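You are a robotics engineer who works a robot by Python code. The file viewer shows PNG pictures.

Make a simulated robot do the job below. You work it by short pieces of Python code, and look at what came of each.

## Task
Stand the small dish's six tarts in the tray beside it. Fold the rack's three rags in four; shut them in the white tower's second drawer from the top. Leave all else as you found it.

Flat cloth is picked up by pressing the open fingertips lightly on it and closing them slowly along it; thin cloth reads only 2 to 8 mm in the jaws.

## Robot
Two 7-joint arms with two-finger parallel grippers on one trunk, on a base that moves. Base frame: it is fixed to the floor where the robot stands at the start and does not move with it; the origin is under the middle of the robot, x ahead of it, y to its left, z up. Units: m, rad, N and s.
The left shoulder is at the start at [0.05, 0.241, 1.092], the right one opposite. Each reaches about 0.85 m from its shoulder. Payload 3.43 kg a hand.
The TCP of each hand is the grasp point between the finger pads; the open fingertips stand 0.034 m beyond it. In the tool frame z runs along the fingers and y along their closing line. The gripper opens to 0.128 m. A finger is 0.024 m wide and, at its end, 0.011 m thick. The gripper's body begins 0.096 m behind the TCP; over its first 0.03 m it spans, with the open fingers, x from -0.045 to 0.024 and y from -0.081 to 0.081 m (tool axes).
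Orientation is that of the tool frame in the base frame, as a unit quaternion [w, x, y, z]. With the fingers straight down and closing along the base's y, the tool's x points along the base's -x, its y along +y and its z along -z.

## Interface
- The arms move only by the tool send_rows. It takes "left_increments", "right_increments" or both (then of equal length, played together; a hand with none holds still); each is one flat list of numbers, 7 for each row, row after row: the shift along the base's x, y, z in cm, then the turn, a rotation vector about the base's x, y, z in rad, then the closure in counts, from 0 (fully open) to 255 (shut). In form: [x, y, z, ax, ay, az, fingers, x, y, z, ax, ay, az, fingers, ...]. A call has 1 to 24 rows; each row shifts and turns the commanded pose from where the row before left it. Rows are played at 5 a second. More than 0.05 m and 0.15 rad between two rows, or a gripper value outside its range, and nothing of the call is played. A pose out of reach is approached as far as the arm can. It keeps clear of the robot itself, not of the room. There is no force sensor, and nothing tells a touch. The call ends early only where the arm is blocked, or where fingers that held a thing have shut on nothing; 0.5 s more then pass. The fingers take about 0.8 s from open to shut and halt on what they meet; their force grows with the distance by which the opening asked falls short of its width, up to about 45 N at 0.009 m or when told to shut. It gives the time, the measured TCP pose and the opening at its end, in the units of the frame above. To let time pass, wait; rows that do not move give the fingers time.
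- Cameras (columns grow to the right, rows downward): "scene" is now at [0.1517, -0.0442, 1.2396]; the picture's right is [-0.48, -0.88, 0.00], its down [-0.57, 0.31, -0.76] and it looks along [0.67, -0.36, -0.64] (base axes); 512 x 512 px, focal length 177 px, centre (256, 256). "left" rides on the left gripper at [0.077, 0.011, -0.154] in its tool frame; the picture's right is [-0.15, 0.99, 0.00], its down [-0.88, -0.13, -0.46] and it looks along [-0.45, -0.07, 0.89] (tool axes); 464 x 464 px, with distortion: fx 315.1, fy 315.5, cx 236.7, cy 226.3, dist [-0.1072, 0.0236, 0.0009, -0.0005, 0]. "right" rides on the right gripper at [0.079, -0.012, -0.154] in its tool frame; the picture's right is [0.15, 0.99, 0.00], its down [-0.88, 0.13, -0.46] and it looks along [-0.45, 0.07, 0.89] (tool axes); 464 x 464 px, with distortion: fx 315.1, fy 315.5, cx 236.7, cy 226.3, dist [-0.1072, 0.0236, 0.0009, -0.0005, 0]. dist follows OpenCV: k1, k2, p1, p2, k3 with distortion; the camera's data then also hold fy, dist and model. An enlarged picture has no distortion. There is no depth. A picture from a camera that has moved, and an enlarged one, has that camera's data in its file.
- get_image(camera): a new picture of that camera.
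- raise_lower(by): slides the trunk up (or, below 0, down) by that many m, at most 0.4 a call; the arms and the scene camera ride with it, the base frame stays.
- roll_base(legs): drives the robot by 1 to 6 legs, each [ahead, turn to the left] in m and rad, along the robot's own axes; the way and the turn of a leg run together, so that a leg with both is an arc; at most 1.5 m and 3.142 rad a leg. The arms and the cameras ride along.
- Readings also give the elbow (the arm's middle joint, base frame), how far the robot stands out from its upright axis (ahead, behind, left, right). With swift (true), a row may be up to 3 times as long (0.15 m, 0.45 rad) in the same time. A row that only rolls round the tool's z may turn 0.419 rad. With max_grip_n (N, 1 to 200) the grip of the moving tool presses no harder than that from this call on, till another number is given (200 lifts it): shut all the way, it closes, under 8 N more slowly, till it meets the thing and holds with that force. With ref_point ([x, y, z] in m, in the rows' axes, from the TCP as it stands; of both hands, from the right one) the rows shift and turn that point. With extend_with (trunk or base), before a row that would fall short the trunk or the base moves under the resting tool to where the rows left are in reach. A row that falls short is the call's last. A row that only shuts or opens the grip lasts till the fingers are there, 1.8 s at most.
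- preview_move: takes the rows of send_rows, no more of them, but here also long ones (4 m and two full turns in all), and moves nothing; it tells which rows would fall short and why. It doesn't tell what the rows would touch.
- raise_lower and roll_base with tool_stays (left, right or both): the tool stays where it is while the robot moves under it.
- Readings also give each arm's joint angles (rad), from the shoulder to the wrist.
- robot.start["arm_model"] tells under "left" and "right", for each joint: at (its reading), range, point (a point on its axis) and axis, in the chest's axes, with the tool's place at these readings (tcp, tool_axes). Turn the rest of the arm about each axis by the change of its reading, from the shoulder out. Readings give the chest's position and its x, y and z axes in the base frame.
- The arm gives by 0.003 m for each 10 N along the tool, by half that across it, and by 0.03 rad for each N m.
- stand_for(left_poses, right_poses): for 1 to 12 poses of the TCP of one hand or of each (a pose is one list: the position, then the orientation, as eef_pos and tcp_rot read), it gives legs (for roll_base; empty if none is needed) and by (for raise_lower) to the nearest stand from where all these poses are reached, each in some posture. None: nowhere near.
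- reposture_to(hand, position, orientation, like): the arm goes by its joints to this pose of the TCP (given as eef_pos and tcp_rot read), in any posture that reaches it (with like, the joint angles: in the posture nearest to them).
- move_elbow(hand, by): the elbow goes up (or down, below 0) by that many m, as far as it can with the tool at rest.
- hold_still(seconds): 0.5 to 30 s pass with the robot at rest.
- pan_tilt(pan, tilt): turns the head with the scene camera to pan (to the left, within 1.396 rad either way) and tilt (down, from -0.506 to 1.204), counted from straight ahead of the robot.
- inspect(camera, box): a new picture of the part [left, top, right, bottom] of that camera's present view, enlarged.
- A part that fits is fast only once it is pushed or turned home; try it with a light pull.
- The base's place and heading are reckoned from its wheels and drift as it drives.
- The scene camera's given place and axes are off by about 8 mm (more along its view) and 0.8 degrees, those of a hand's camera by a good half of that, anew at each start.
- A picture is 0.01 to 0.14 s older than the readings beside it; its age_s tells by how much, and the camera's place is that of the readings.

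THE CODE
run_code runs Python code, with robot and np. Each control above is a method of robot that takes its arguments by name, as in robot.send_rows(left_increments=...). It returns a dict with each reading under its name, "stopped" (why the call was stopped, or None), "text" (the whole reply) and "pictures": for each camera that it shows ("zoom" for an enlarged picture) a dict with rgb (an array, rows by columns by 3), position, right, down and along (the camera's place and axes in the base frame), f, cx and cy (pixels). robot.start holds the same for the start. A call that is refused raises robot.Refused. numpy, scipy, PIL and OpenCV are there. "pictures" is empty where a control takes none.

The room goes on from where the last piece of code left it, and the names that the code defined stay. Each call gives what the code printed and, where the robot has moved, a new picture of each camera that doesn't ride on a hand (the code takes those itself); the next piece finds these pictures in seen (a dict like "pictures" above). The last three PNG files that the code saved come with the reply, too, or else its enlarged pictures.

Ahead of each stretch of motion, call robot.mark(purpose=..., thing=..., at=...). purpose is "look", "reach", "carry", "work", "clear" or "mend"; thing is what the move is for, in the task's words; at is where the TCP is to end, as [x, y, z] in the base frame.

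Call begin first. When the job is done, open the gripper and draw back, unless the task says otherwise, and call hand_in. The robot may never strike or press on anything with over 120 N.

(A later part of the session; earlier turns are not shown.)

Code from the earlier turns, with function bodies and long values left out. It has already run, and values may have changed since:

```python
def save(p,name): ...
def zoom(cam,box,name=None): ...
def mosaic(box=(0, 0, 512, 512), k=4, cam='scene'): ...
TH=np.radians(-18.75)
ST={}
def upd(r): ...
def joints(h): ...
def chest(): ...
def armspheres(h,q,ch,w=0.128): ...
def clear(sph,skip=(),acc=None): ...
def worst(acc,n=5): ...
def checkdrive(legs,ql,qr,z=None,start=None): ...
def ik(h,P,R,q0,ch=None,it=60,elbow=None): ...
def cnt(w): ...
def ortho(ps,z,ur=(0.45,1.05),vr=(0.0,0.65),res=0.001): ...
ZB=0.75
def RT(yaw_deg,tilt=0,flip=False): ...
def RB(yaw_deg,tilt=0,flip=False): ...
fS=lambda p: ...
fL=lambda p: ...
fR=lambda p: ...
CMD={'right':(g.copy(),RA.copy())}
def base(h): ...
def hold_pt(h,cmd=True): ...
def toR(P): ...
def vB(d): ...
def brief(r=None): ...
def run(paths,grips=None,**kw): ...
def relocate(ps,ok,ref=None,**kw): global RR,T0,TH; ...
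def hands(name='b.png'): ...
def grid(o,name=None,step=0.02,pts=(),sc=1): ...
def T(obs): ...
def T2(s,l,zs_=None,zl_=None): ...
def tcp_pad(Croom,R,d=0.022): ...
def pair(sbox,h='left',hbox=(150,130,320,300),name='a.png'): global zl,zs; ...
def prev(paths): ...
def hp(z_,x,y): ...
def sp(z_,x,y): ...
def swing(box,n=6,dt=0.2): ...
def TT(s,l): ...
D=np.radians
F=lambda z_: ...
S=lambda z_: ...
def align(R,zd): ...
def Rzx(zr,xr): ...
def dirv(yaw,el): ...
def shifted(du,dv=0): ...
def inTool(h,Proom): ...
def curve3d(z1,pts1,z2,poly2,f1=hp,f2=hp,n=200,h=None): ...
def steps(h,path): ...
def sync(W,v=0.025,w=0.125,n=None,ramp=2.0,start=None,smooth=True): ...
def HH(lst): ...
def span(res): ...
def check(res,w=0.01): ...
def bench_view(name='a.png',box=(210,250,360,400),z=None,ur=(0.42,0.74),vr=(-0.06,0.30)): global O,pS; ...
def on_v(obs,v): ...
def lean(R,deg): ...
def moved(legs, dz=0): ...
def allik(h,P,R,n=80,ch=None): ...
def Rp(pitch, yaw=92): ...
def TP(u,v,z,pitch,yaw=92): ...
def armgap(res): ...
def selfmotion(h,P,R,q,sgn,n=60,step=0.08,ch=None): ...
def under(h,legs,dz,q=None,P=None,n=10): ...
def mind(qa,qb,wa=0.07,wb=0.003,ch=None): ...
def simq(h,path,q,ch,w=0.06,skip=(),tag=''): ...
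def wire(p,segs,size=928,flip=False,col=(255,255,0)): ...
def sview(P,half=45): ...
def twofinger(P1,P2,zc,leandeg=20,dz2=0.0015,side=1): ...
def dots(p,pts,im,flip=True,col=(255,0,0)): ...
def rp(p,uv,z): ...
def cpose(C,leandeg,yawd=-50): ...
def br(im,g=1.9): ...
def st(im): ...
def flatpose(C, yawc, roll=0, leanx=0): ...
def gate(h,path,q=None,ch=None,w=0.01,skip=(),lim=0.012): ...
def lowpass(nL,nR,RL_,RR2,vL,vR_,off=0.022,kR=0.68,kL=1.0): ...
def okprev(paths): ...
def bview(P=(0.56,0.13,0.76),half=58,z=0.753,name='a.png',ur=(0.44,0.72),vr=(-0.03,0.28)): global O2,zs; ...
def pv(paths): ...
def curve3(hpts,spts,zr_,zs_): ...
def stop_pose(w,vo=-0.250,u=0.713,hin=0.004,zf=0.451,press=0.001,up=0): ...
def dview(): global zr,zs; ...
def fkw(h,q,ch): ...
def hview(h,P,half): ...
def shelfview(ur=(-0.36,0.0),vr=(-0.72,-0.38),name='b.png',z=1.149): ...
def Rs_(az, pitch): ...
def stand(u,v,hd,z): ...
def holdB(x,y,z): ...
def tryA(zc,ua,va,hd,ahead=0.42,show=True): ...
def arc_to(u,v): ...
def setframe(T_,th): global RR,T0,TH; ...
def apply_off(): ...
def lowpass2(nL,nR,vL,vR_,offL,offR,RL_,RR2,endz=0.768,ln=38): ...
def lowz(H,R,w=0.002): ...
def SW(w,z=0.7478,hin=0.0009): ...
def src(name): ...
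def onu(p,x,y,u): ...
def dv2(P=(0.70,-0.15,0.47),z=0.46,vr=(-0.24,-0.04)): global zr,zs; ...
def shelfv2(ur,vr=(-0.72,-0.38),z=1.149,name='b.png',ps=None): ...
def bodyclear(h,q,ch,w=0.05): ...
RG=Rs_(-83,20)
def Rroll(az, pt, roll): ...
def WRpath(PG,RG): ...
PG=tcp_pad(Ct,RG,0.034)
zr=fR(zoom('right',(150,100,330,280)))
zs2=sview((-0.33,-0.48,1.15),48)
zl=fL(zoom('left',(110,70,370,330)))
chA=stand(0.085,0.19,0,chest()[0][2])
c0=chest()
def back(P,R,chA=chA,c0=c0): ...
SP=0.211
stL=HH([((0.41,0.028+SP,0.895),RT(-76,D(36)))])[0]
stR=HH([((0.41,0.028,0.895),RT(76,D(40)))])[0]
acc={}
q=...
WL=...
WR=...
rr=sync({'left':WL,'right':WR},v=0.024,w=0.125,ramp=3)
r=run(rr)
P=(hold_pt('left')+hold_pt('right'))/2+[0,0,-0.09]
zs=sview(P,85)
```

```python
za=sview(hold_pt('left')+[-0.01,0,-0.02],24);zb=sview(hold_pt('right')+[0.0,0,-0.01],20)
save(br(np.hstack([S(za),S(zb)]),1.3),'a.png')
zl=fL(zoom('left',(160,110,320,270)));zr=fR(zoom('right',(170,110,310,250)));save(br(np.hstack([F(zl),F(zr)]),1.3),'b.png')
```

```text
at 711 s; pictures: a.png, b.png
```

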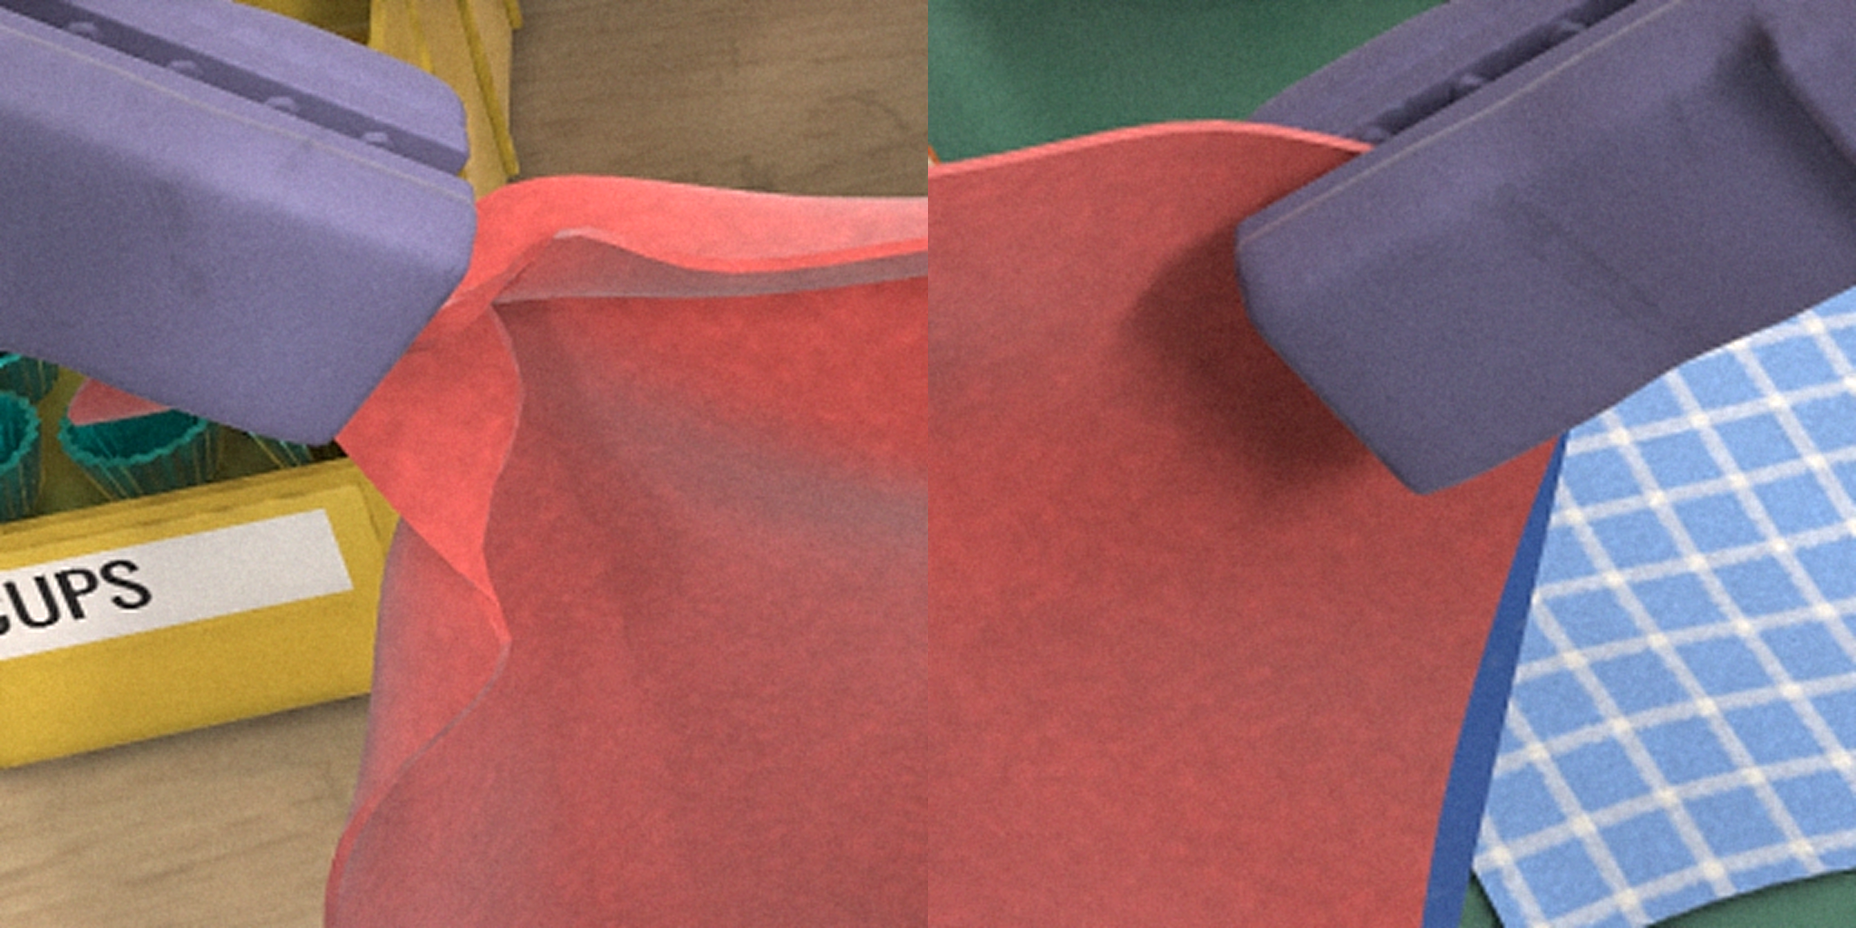

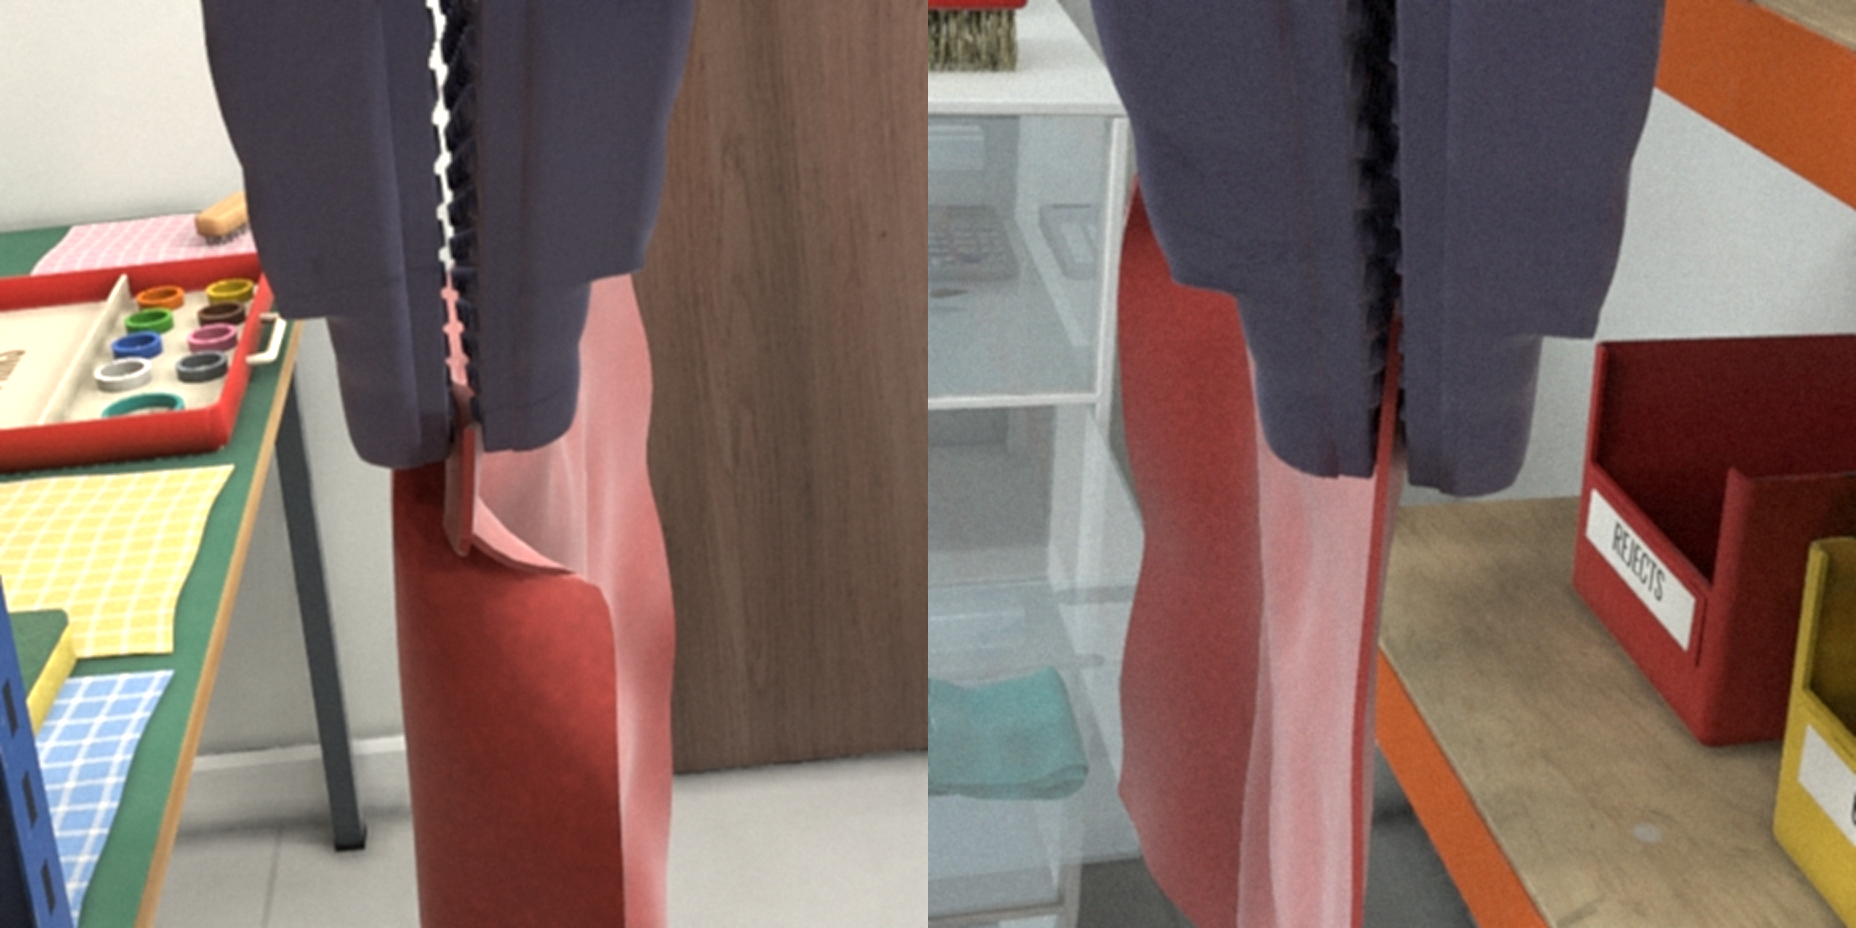

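```python
SP=0.210
stL=HH([((0.41,0.028+SP,0.895),RT(-76,D(28)))])[0];stR=HH([((0.41,0.028,0.895),RT(76,D(40)))])[0]
WL=HH([(holdB(0.35,0.062,1.04),RB(-76,D(37)))])+[back(*stL)];WR=HH([(holdB(0.35,0.062-SP,1.04),RB(76,D(43)))])+[back(*stR)]
rr=sync({'left':WL,'right':WR},v=0.028,ramp=3);span(rr)
ql=gate('left',rr['left'],w=0.003,lim=0.05);qr=gate('right',rr['right'],w=0.003,lim=0.05);okprev(rr)
# the fold from stand A with the left hand more upright
for tl in(24,28,34):
    WLf=HH([((0.53,0.238,0.85),RT(-78,D(tl))),((0.72,0.238,0.803),RT(-78,D(tl))),((0.61,0.243,0.797),lean(RT(-80,D(tl)),14)),((0.53,0.243,0.765),lean(RT(-80,D(tl+2)),44))])
    simq('left',sync({'left':WLf},start={'left':stL})['left'],ql,chA,0.003,skip=[('bench','finger')],tag=str(tl))
r=run(rr);brief(r)
P=(hold_pt('left')+hold_pt('right'))/2+[0,0,-0.06]
zs=sview(P,45);zl=fL(zoom('left',(120,100,360,340)));save(br(np.hstack([S(zs),F(zl)]),1.3),'a.png')
```

```text
rows 13 span 0.2097 0.2109
left err 0.0 q [ 0.8   0.78 -1.12  2.34  1.06 -1.34  0.05] [('shelf', 'l.body', 0.145), ('shelf', 'l.finger', 0.177), ('shelfup', 'l.wrist', 0.177)]
right err 0.0 q [ 0.29  1.36 -0.7   2.34  1.52 -0.81 -0.6 ] [('post2', 'r.body', 0.187), ('shelf', 'r.body', 0.204), ('shelf', 'r.finger', 0.207)]
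every row is in reach
24 left err 0.0 q [ 0.39  0.67 -1.29  1.97 -0.22 -0.84 -0.  ] elb [0.24 0.61 0.99] [('scale', 'l.finger', 0.061), ('bench', 'l.body', 0.072), ('heater', 'l.cam', 0.073), ('heater', 'l.fore', 0.09)]
28 left err 0.0 q [ 0.29  0.69 -1.17  1.95 -0.18 -0.71 -0.1 ] elb [0.21 0.62 0.99] [('heater', 'l.cam', 0.06), ('scale', 'l.finger', 0.061), ('bench', 'l.body', 0.068), ('heater', 'l.fore', 0.082)]
34 left err 0.0 q [ 0.17  0.7  -1.01  1.92 -0.05 -0.5  -0.29] elb [0.19 0.62 0.98] [('heater', 'l.cam', 0.044), ('bench', 'l.body', 0.06), ('scale', 'l.finger', 0.061), ('bench', 'l.cam', 0.069)]
left off by mm [-0.6 -0.  -1.2]
stopped: None  t 713.7
left tcp [-0.1769 -0.1691  0.9254] hold [-0.1836 -0.1696  0.8938] z-axis [-0.472 -0.039 -0.881] y-axis [ 0.087 -0.996 -0.002] w 0.0024 elbow [ 0.227 -0.131  1.069] q [ 0.8   0.78 -1.13  2.34  1.06 -1.32  0.05]
right tcp [-0.4021 -0.1321  0.9238] hold [-0.3899 -0.1372  0.8943] z-axis [ 0.597 -0.25  -0.762] y-axis [0.389 0.921 0.003] w 0.002 elbow [-0.728  0.159  1.155] q [ 0.27  1.36 -0.69  2.33  1.53 -0.81 -0.61]
base uv [-0.1792  0.1578] head -98.7 chest z 1.2249 out [0.38, 0.28, 0.52, 0.61]
at 714 s; pictures: scene, a.png
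```

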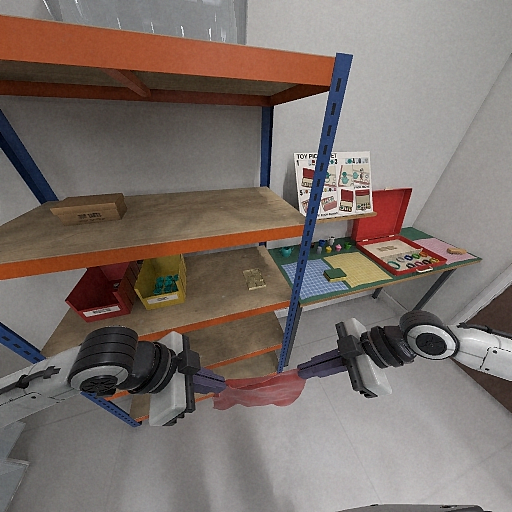

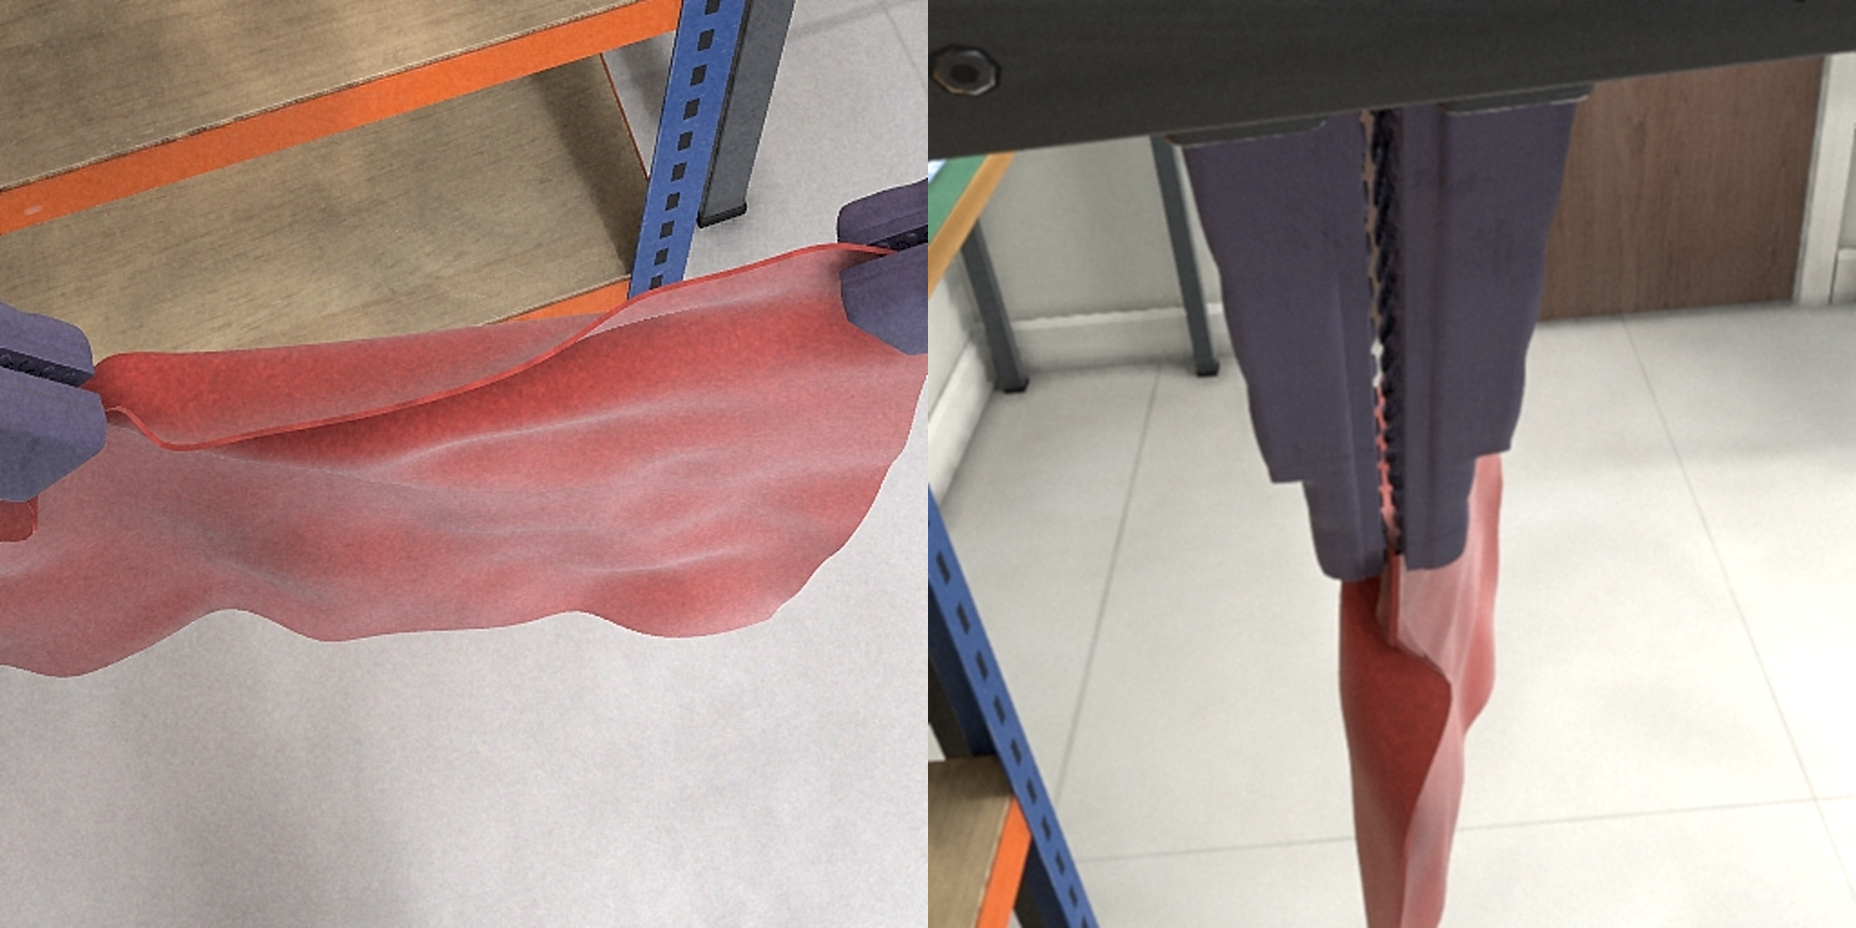

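```python
e=toR(ST['right_elbow'])
r=upd(robot.move_elbow(hand='right',by=float(1.02-e[2])));CMD.clear();brief(r)
for legs in ([[0,1.84],[0.266,-0.12]],[[-0.05,1.72],[0.30,0]],[[-0.04,1.75],[0.29,-0.03]]):
    checkdrive(legs[:1],joints('left'),joints('right'));checkdrive(legs,joints('left'),joints('right'))
```

```text
stopped: None  t 715.8
left tcp [-0.1768 -0.1693  0.9259] hold [-0.1835 -0.1698  0.8943] z-axis [-0.472 -0.039 -0.881] y-axis [ 0.087 -0.996 -0.002] w 0.0024 elbow [ 0.227 -0.131  1.069] q [ 0.8   0.78 -1.13  2.34  1.07 -1.32  0.05]
right tcp [-0.4025 -0.1323  0.9247] hold [-0.3904 -0.1374  0.8952] z-axis [ 0.595 -0.252 -0.763] y-axis [0.392 0.92  0.001] w 0.002 elbow [-0.659  0.193  1.024] q [-0.15  0.87 -0.05  2.34  1.36 -1.34 -0.69]
base uv [-0.1793  0.1578] head -98.7 chest z 1.2243 out [0.38, 0.28, 0.52, 0.55]
end [-0.1793  0.1578] 6.680404084995595 [('shelf', 'r.fore', 0.073), ('shelf', 'r.upper', 0.073), ('shelf', 'r.wrist', 0.1), ('shelf', 'r.body', 0.136), ('post2', 'r.fore', 0.138)]
end [0.0861 0.1728] -0.195089456574279 [('shelf', 'r.fore', 0.073), ('shelf', 'r.upper', 0.073), ('shelf', 'r.wrist', 0.1), ('shelf', 'r.body', 0.136), ('post2', 'r.fore', 0.138)]
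end [-0.208   0.1913] -0.19508945657446985 [('shelf', 'r.fore', 0.1), ('shelf', 'r.upper', 0.1), ('shelf', 'r.wrist', 0.126), ('shelf', 'r.body', 0.154), ('post2', 'r.fore', 0.156)]
end [0.092  0.1903] -0.19508945657446985 [('shelf', 'r.fore', 0.1), ('shelf', 'r.upper', 0.1), ('shelf', 'r.wrist', 0.126), ('bench', 'l.finger', 0.144), ('bench', 'r.finger', 0.145)]
end [-0.2025  0.1841] 1.523783928818313 [('shelf', 'r.fore', 0.094), ('shelf', 'r.upper', 0.094), ('shelf', 'r.wrist', 0.12), ('shelf', 'r.body', 0.15), ('post2', 'r.fore', 0.152)]
end [0.0874 0.1875] -0.19508945657415816 [('shelf', 'r.fore', 0.094), ('shelf', 'r.upper', 0.094), ('shelf', 'r.wrist', 0.12), ('bench', 'l.finger', 0.144), ('bench', 'r.finger', 0.145)]
at 716 s; pictures: scene
```

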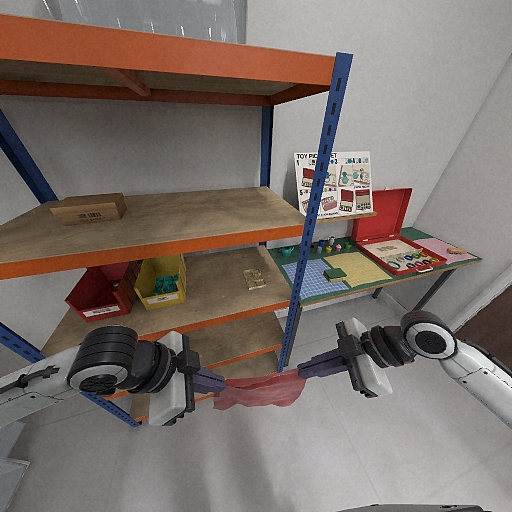

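```python
r=upd(robot.roll_base(legs=[[-0.05,1.72]]));CMD.clear();print(r['stopped'])
x,y,a=ST['robot x, y, heading'];h=a-TH;b=toR([x,y,0]);print(b,np.degrees(h))
leg=[float(0.082-b[0]),float(-h)];s=checkdrive([leg],joints('left'),joints('right'))
r=upd(robot.roll_base(legs=[leg]));CMD.clear();brief(r)
M=fS(mosaic((128,192,384,448),4));save(M,'a.png')
```

```text
None
[-0.2056  0.1909  0.    ] -0.596159913165792
end [0.082  0.1894] -4.134721085902572e-14 [('shelf', 'r.fore', 0.099), ('shelf', 'r.upper', 0.099), ('bench', 'l.finger', 0.144), ('bench', 'r.finger', 0.145), ('heater', 'l.cam', 0.156)]
stopped: None  t 722.9
left tcp [0.4092 0.2427 0.9261] hold [0.4107 0.2362 0.8945] z-axis [ 0.11  -0.457 -0.883] y-axis [0.973 0.232 0.001] w 0.0024 elbow [0.312 0.635 1.069] q [ 0.81  0.78 -1.13  2.34  1.07 -1.33  0.05]
right tcp [0.406  0.0139 0.9245] hold [0.4092 0.0266 0.895 ] z-axis [ 0.158  0.626 -0.763] y-axis [-0.968  0.249  0.004] w 0.002 elbow [ 0.124 -0.289  1.025] q [-0.14  0.88 -0.05  2.34  1.36 -1.33 -0.68]
base uv [0.0869 0.1871] head -0.5 chest z 1.2243 out [0.38, 0.28, 0.51, 0.55]
at 723 s; pictures: scene, a.png
```

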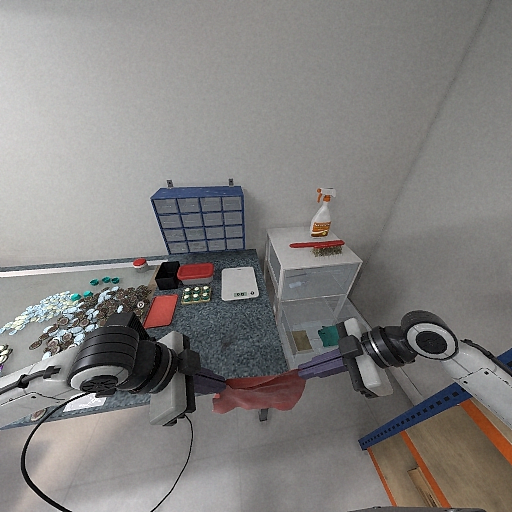

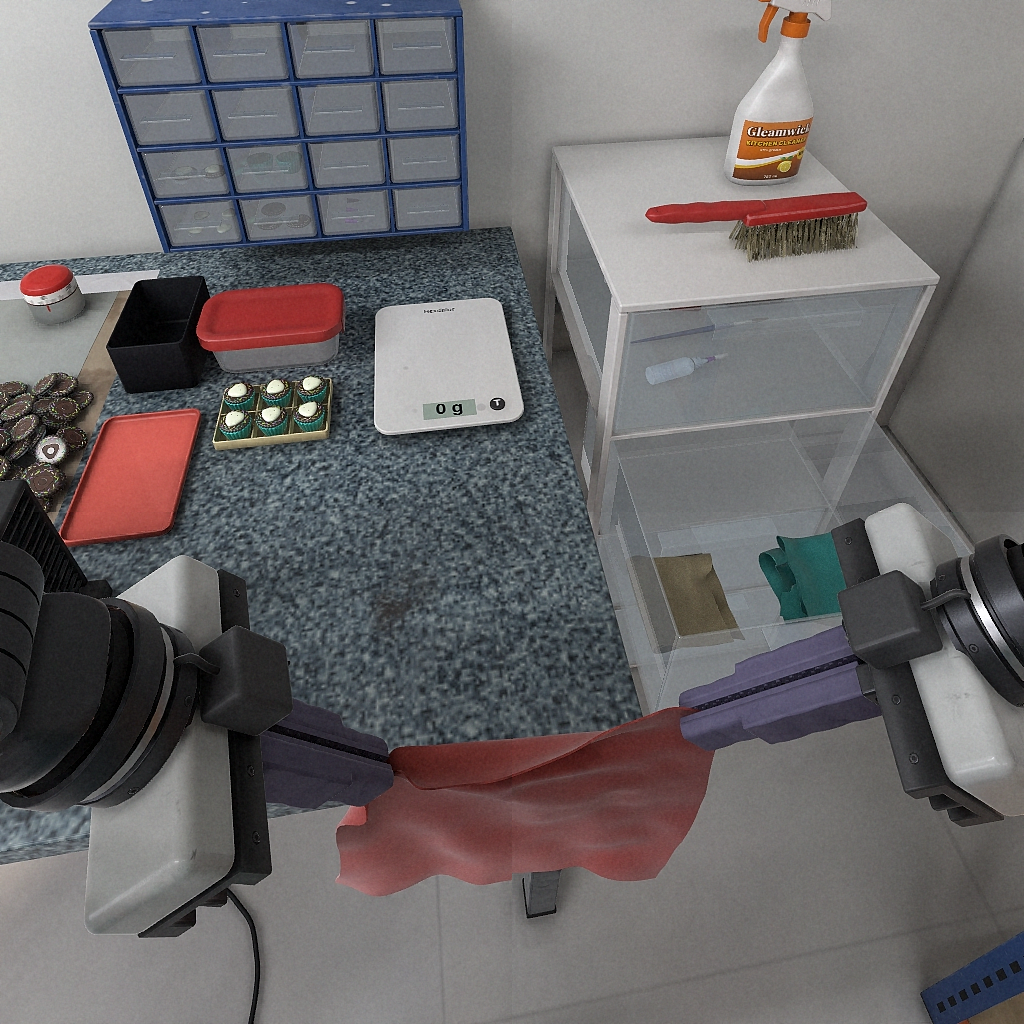

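```python
relocate(M,lambda u,v:0.55<u<0.77 and 0.05<v<0.39);apply_off();brief()
O=ortho([M],ZB,ur=(0.42,0.86),vr=(-0.1,0.5),res=0.0006);save(grid(O),'a.png')
l,r_=hands()
```

```text
relocate 269 mean shift mm [0.  9.8 0. ] turn deg 0.8 res mm 0.05
relocate 269 mean shift mm [-0.  0.  0.] turn deg 0.0 res mm 0.04
left tcp [0.4092 0.238  0.9261] hold [0.4107 0.2316 0.8945] z-axis [ 0.105 -0.458 -0.883] y-axis [0.975 0.222 0.001] w 0.0024 elbow [0.316 0.631 1.069] q [ 0.81  0.78 -1.13  2.34  1.07 -1.33  0.05]
right tcp [0.4036 0.0093 0.9245] hold [0.4069 0.022  0.895 ] z-axis [ 0.164  0.625 -0.763] y-axis [-0.966  0.26   0.004] w 0.002 elbow [ 0.118 -0.291  1.025] q [-0.14  0.88 -0.05  2.34  1.36 -1.33 -0.68]
base uv [0.0863 0.1859] head -1.1 chest z 1.2243 out [0.38, 0.28, 0.51, 0.55]
at 726 s; pictures: a.png, b.png
```

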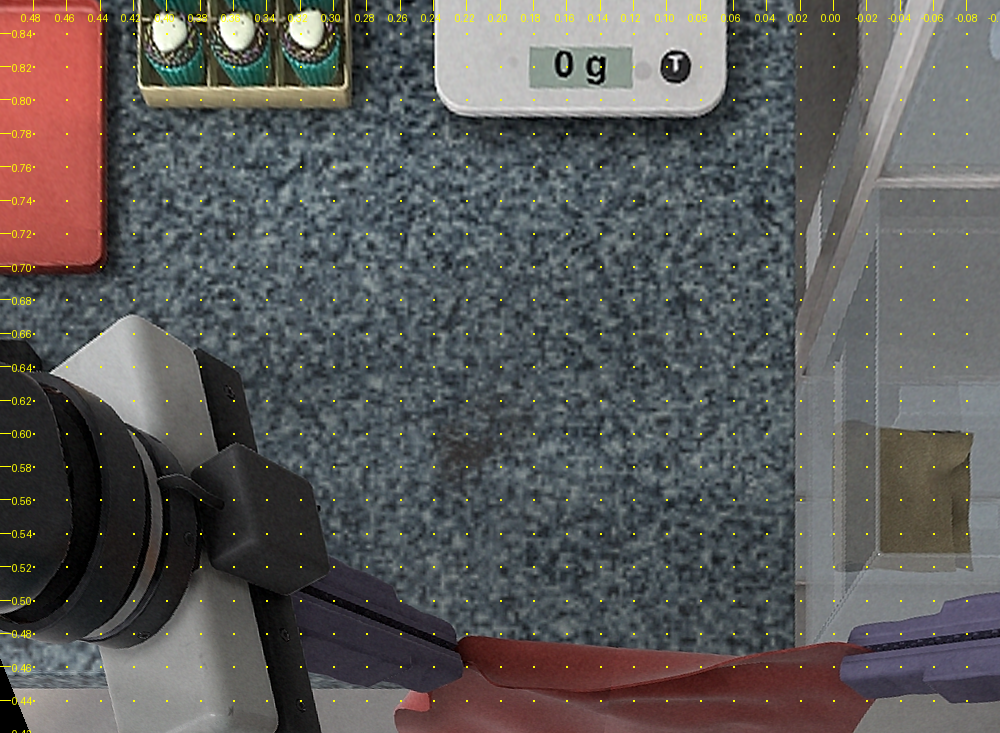

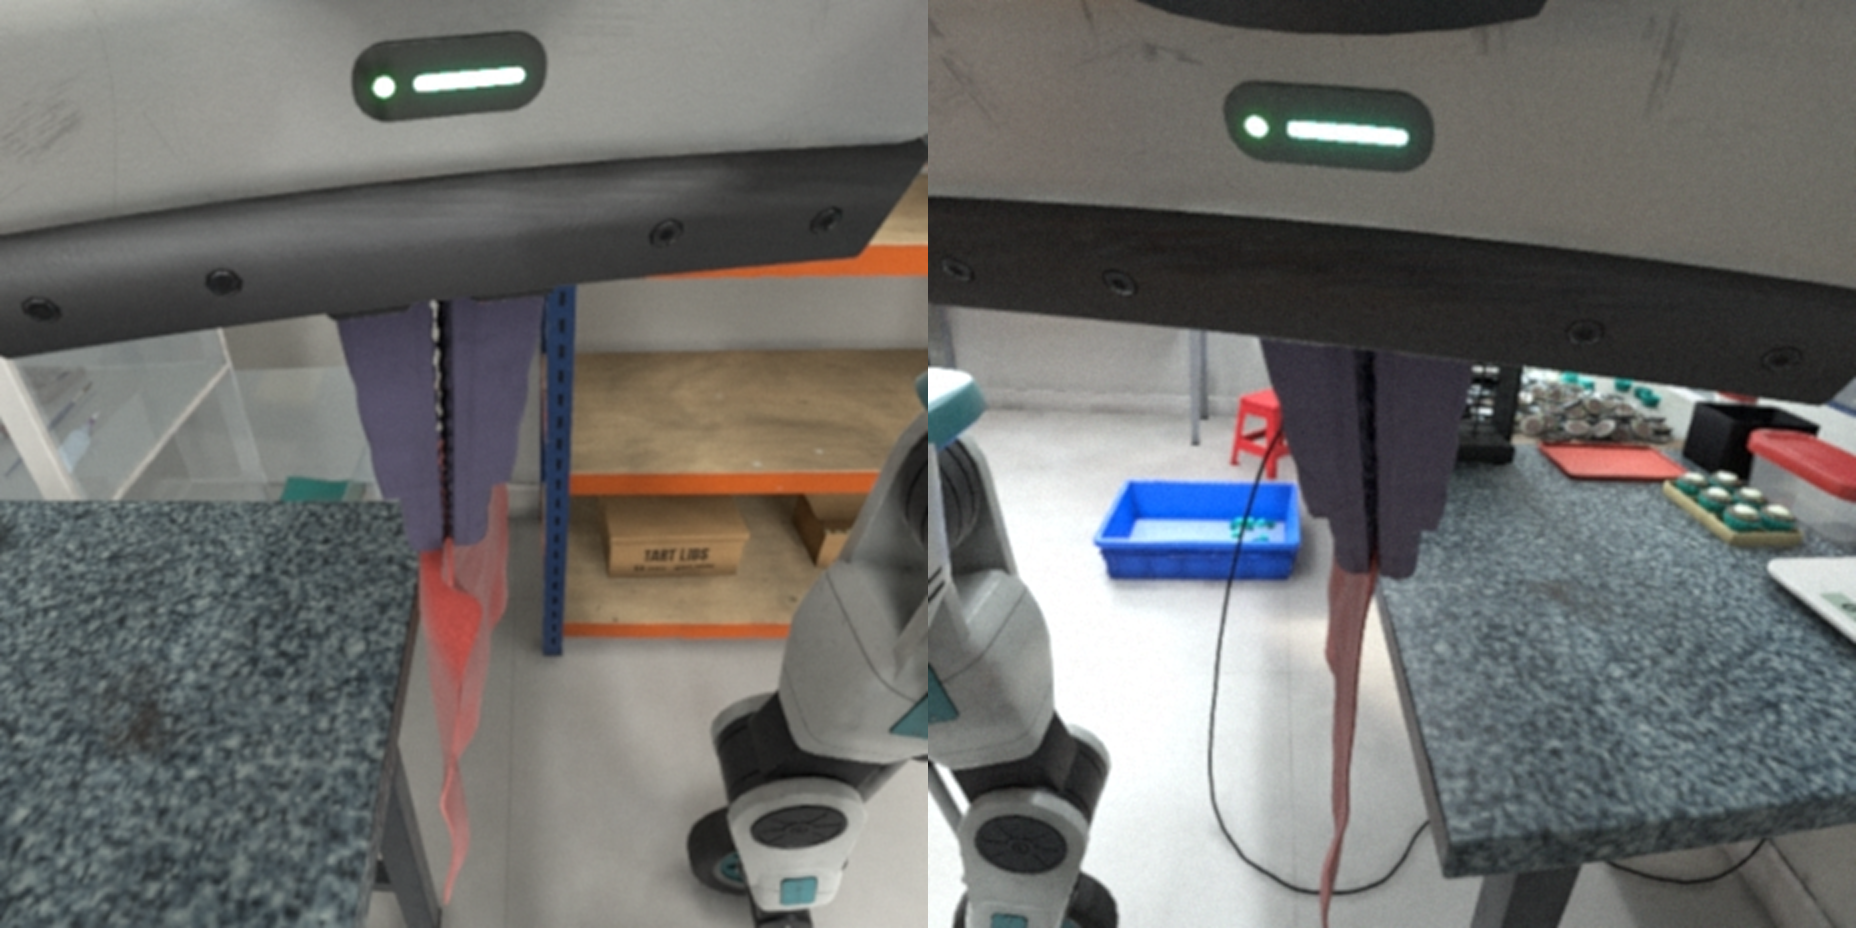

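```python
VL,VR=0.234,0.024
RLn,RRn=RT(-78,D(29)),RT(78,D(40))
way=[(0.45,0.88),(0.53,0.848),(0.64,0.822),(0.715,0.803)]
WL=HH([((u,VL,z),RLn) for u,z in way]);WR=HH([((u,VR,z),RRn) for u,z in way])
rr=sync({'left':WL,'right':WR},v=0.02,ramp=3);span(rr)
gate('left',rr['left'],w=0.003,skip=[('bench','finger')],lim=0.025);gate('right',rr['right'],w=0.003,skip=[('bench','finger')],lim=0.025);okprev(rr)
robot.mark(purpose='work',thing='red rag: lay it out for the first fold',at=[float(x) for x in WL[-1][0]])
r=run(rr);print(r['left_width'],r['right_width'],joints('right').round(2))
bview(P=(0.61,0.13,0.76),half=62,z=0.751,ur=(0.46,0.78),vr=(-0.03,0.29));l,r_=hands()
```

```text
rows 19 span 0.2096 0.2102
left err 0.0 q [ 1.09  0.19 -1.08  0.71  1.41 -1.15 -1.03] [('scale', 'l.finger', 0.063), ('heater', 'l.cam', 0.08), ('heater', 'l.fore', 0.099)]
right err 0.0 q [ 0.95  0.27 -0.5   0.59  1.26 -1.34 -1.47] [('tower', 'r.body', 0.048), ('spray', 'r.body', 0.067), ('scale', 'r.finger', 0.073)]
every row is in reach
0.0024 0.002 [ 0.96  0.27 -0.5   0.58  1.26 -1.34 -1.48]
at 730 s; pictures: scene, a.png, b.png
```

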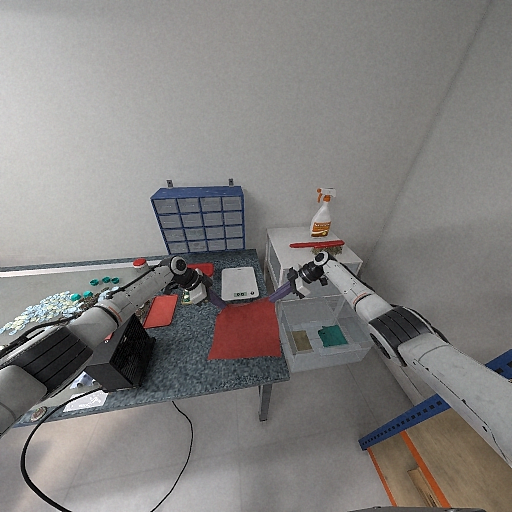

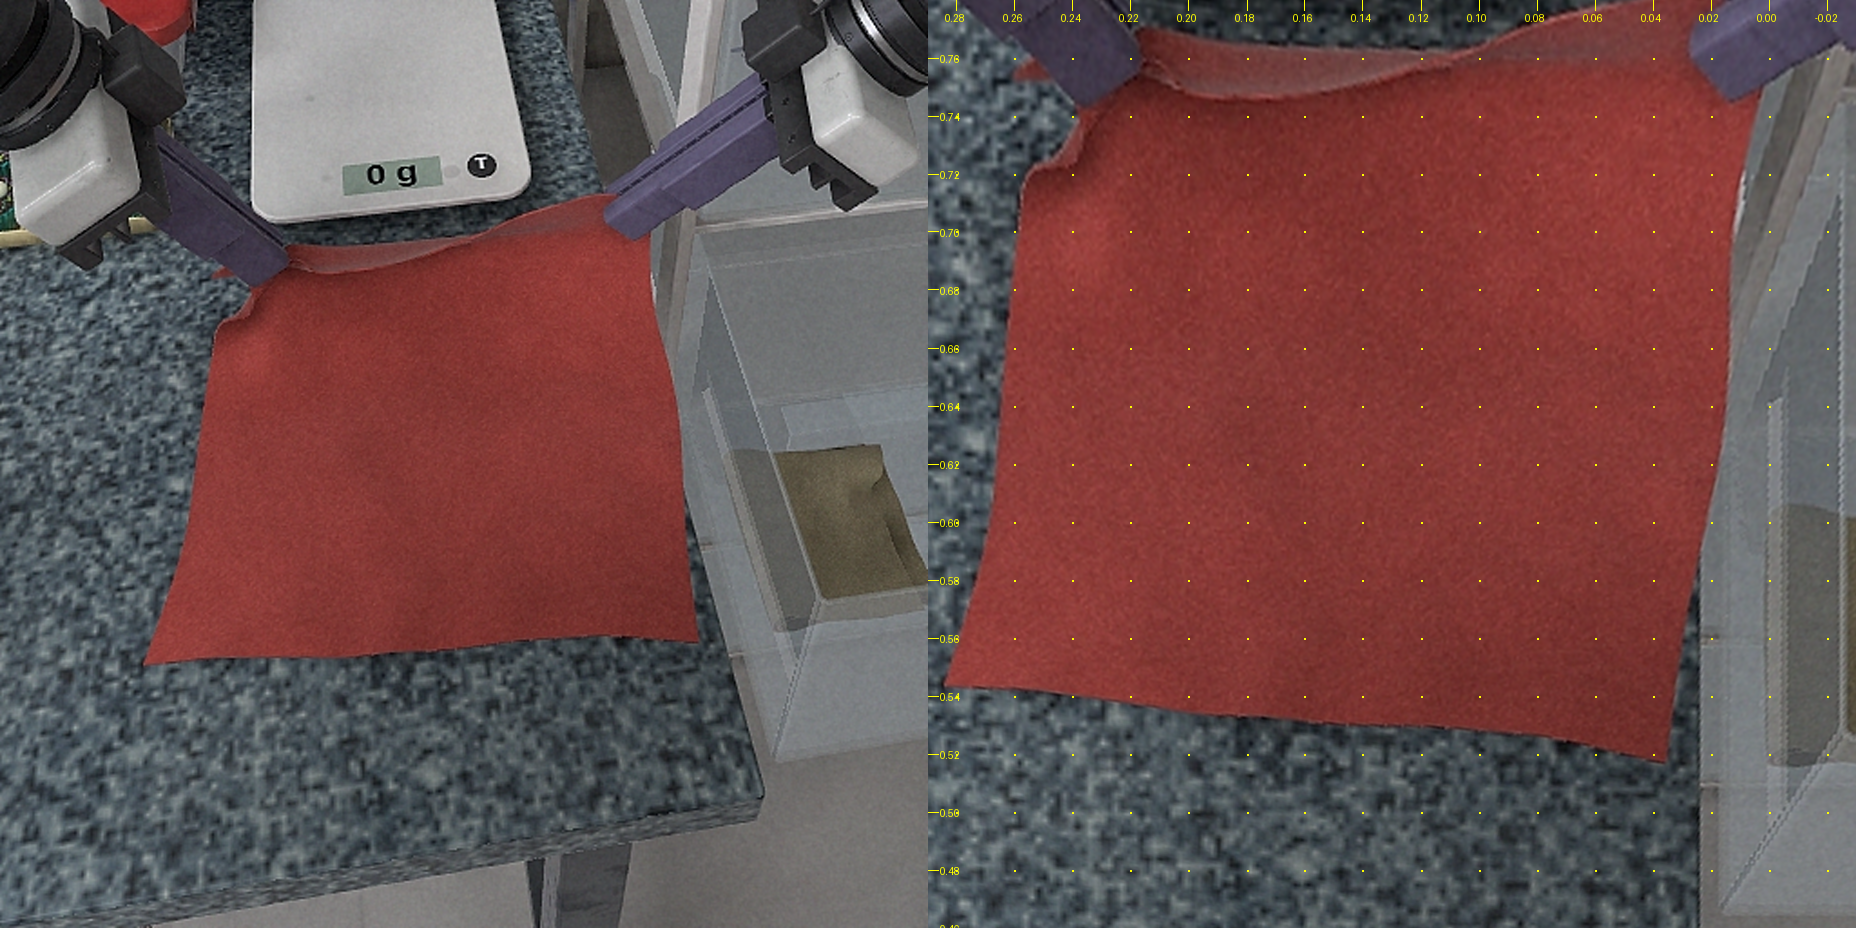

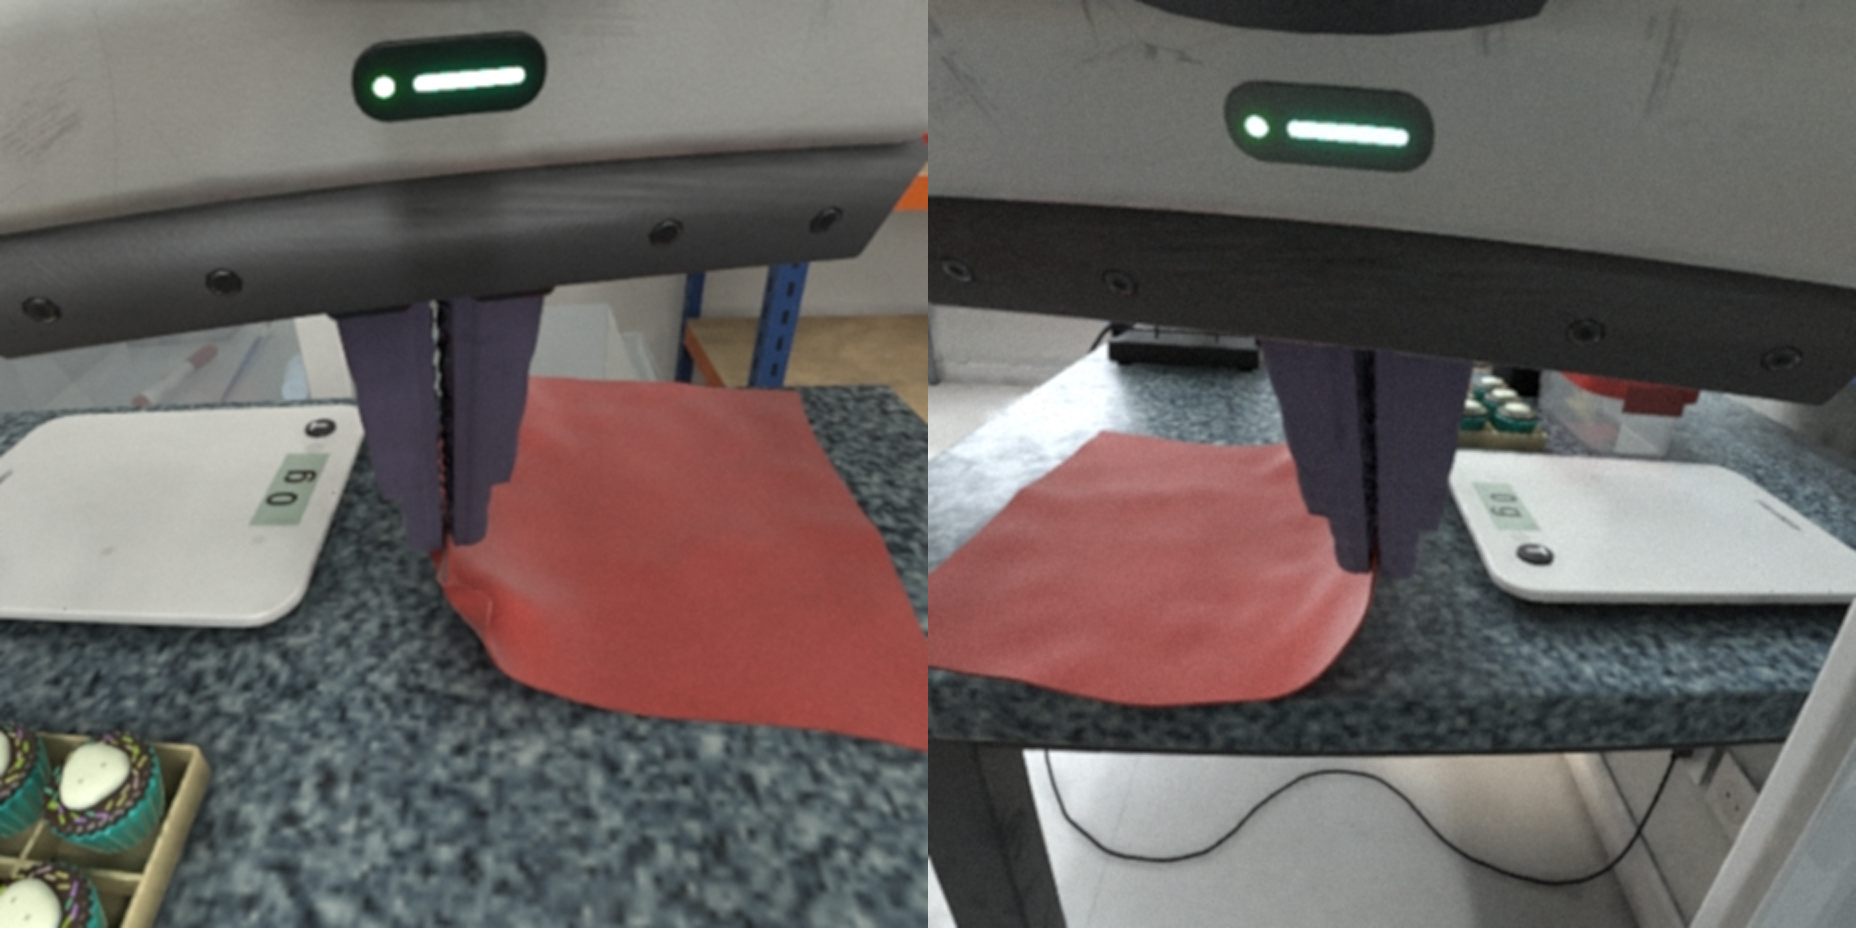

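```python
RL2,RR2=RT(-86,D(31)),RT(78,D(42))
WL,WR=lowpass2(0.543,0.518,0.2575,0.0475,0.024,0.022,RL2,RR2)
rr=sync({'left':WL,'right':WR},v=0.016,w=0.1);span(rr)
gate('left',rr['left'],w=0.003,skip=[('bench','finger')],lim=0.025);gate('right',rr['right'],w=0.003,skip=[('bench','finger')],lim=0.025);okprev(rr)
robot.mark(purpose='work',thing='red rag: first fold',at=[float(x) for x in WR[-1][0]])
r=run(rr);print(r['left_width'],r['right_width'],joints('left').round(2),joints('right').round(2))
zl=fL(zoom('left',(100,60,360,320)));zr=fR(zoom('right',(100,60,360,320)));save(br(np.hstack([F(zl),F(zr)]),1.2),'b.png')
bview(P=(0.58,0.155,0.76),half=56,z=0.752,ur=(0.43,0.75),vr=(-0.01,0.31))
```

```text
rows 14 span 0.2101 0.2117
left err 0.0 q [ 0.41  0.72 -1.09  1.89  0.32 -0.69 -0.47] [('heater', 'l.cam', 0.043), ('bench', 'l.body', 0.056), ('heater', 'l.fore', 0.064)]
right err 0.0 q [-0.16  0.54 -0.25  1.74  1.42 -0.67 -1.87] [('leg', 'r.finger', 0.037), ('tower', 'r.body', 0.053), ('spray', 'r.body', 0.072)]
every row is in reach
0.0024 0.002 [ 0.43  0.73 -1.1   1.89  0.32 -0.7  -0.47] [-0.16  0.53 -0.25  1.74  1.41 -0.67 -1.87]
at 733 s; pictures: scene, b.png, a.png
```

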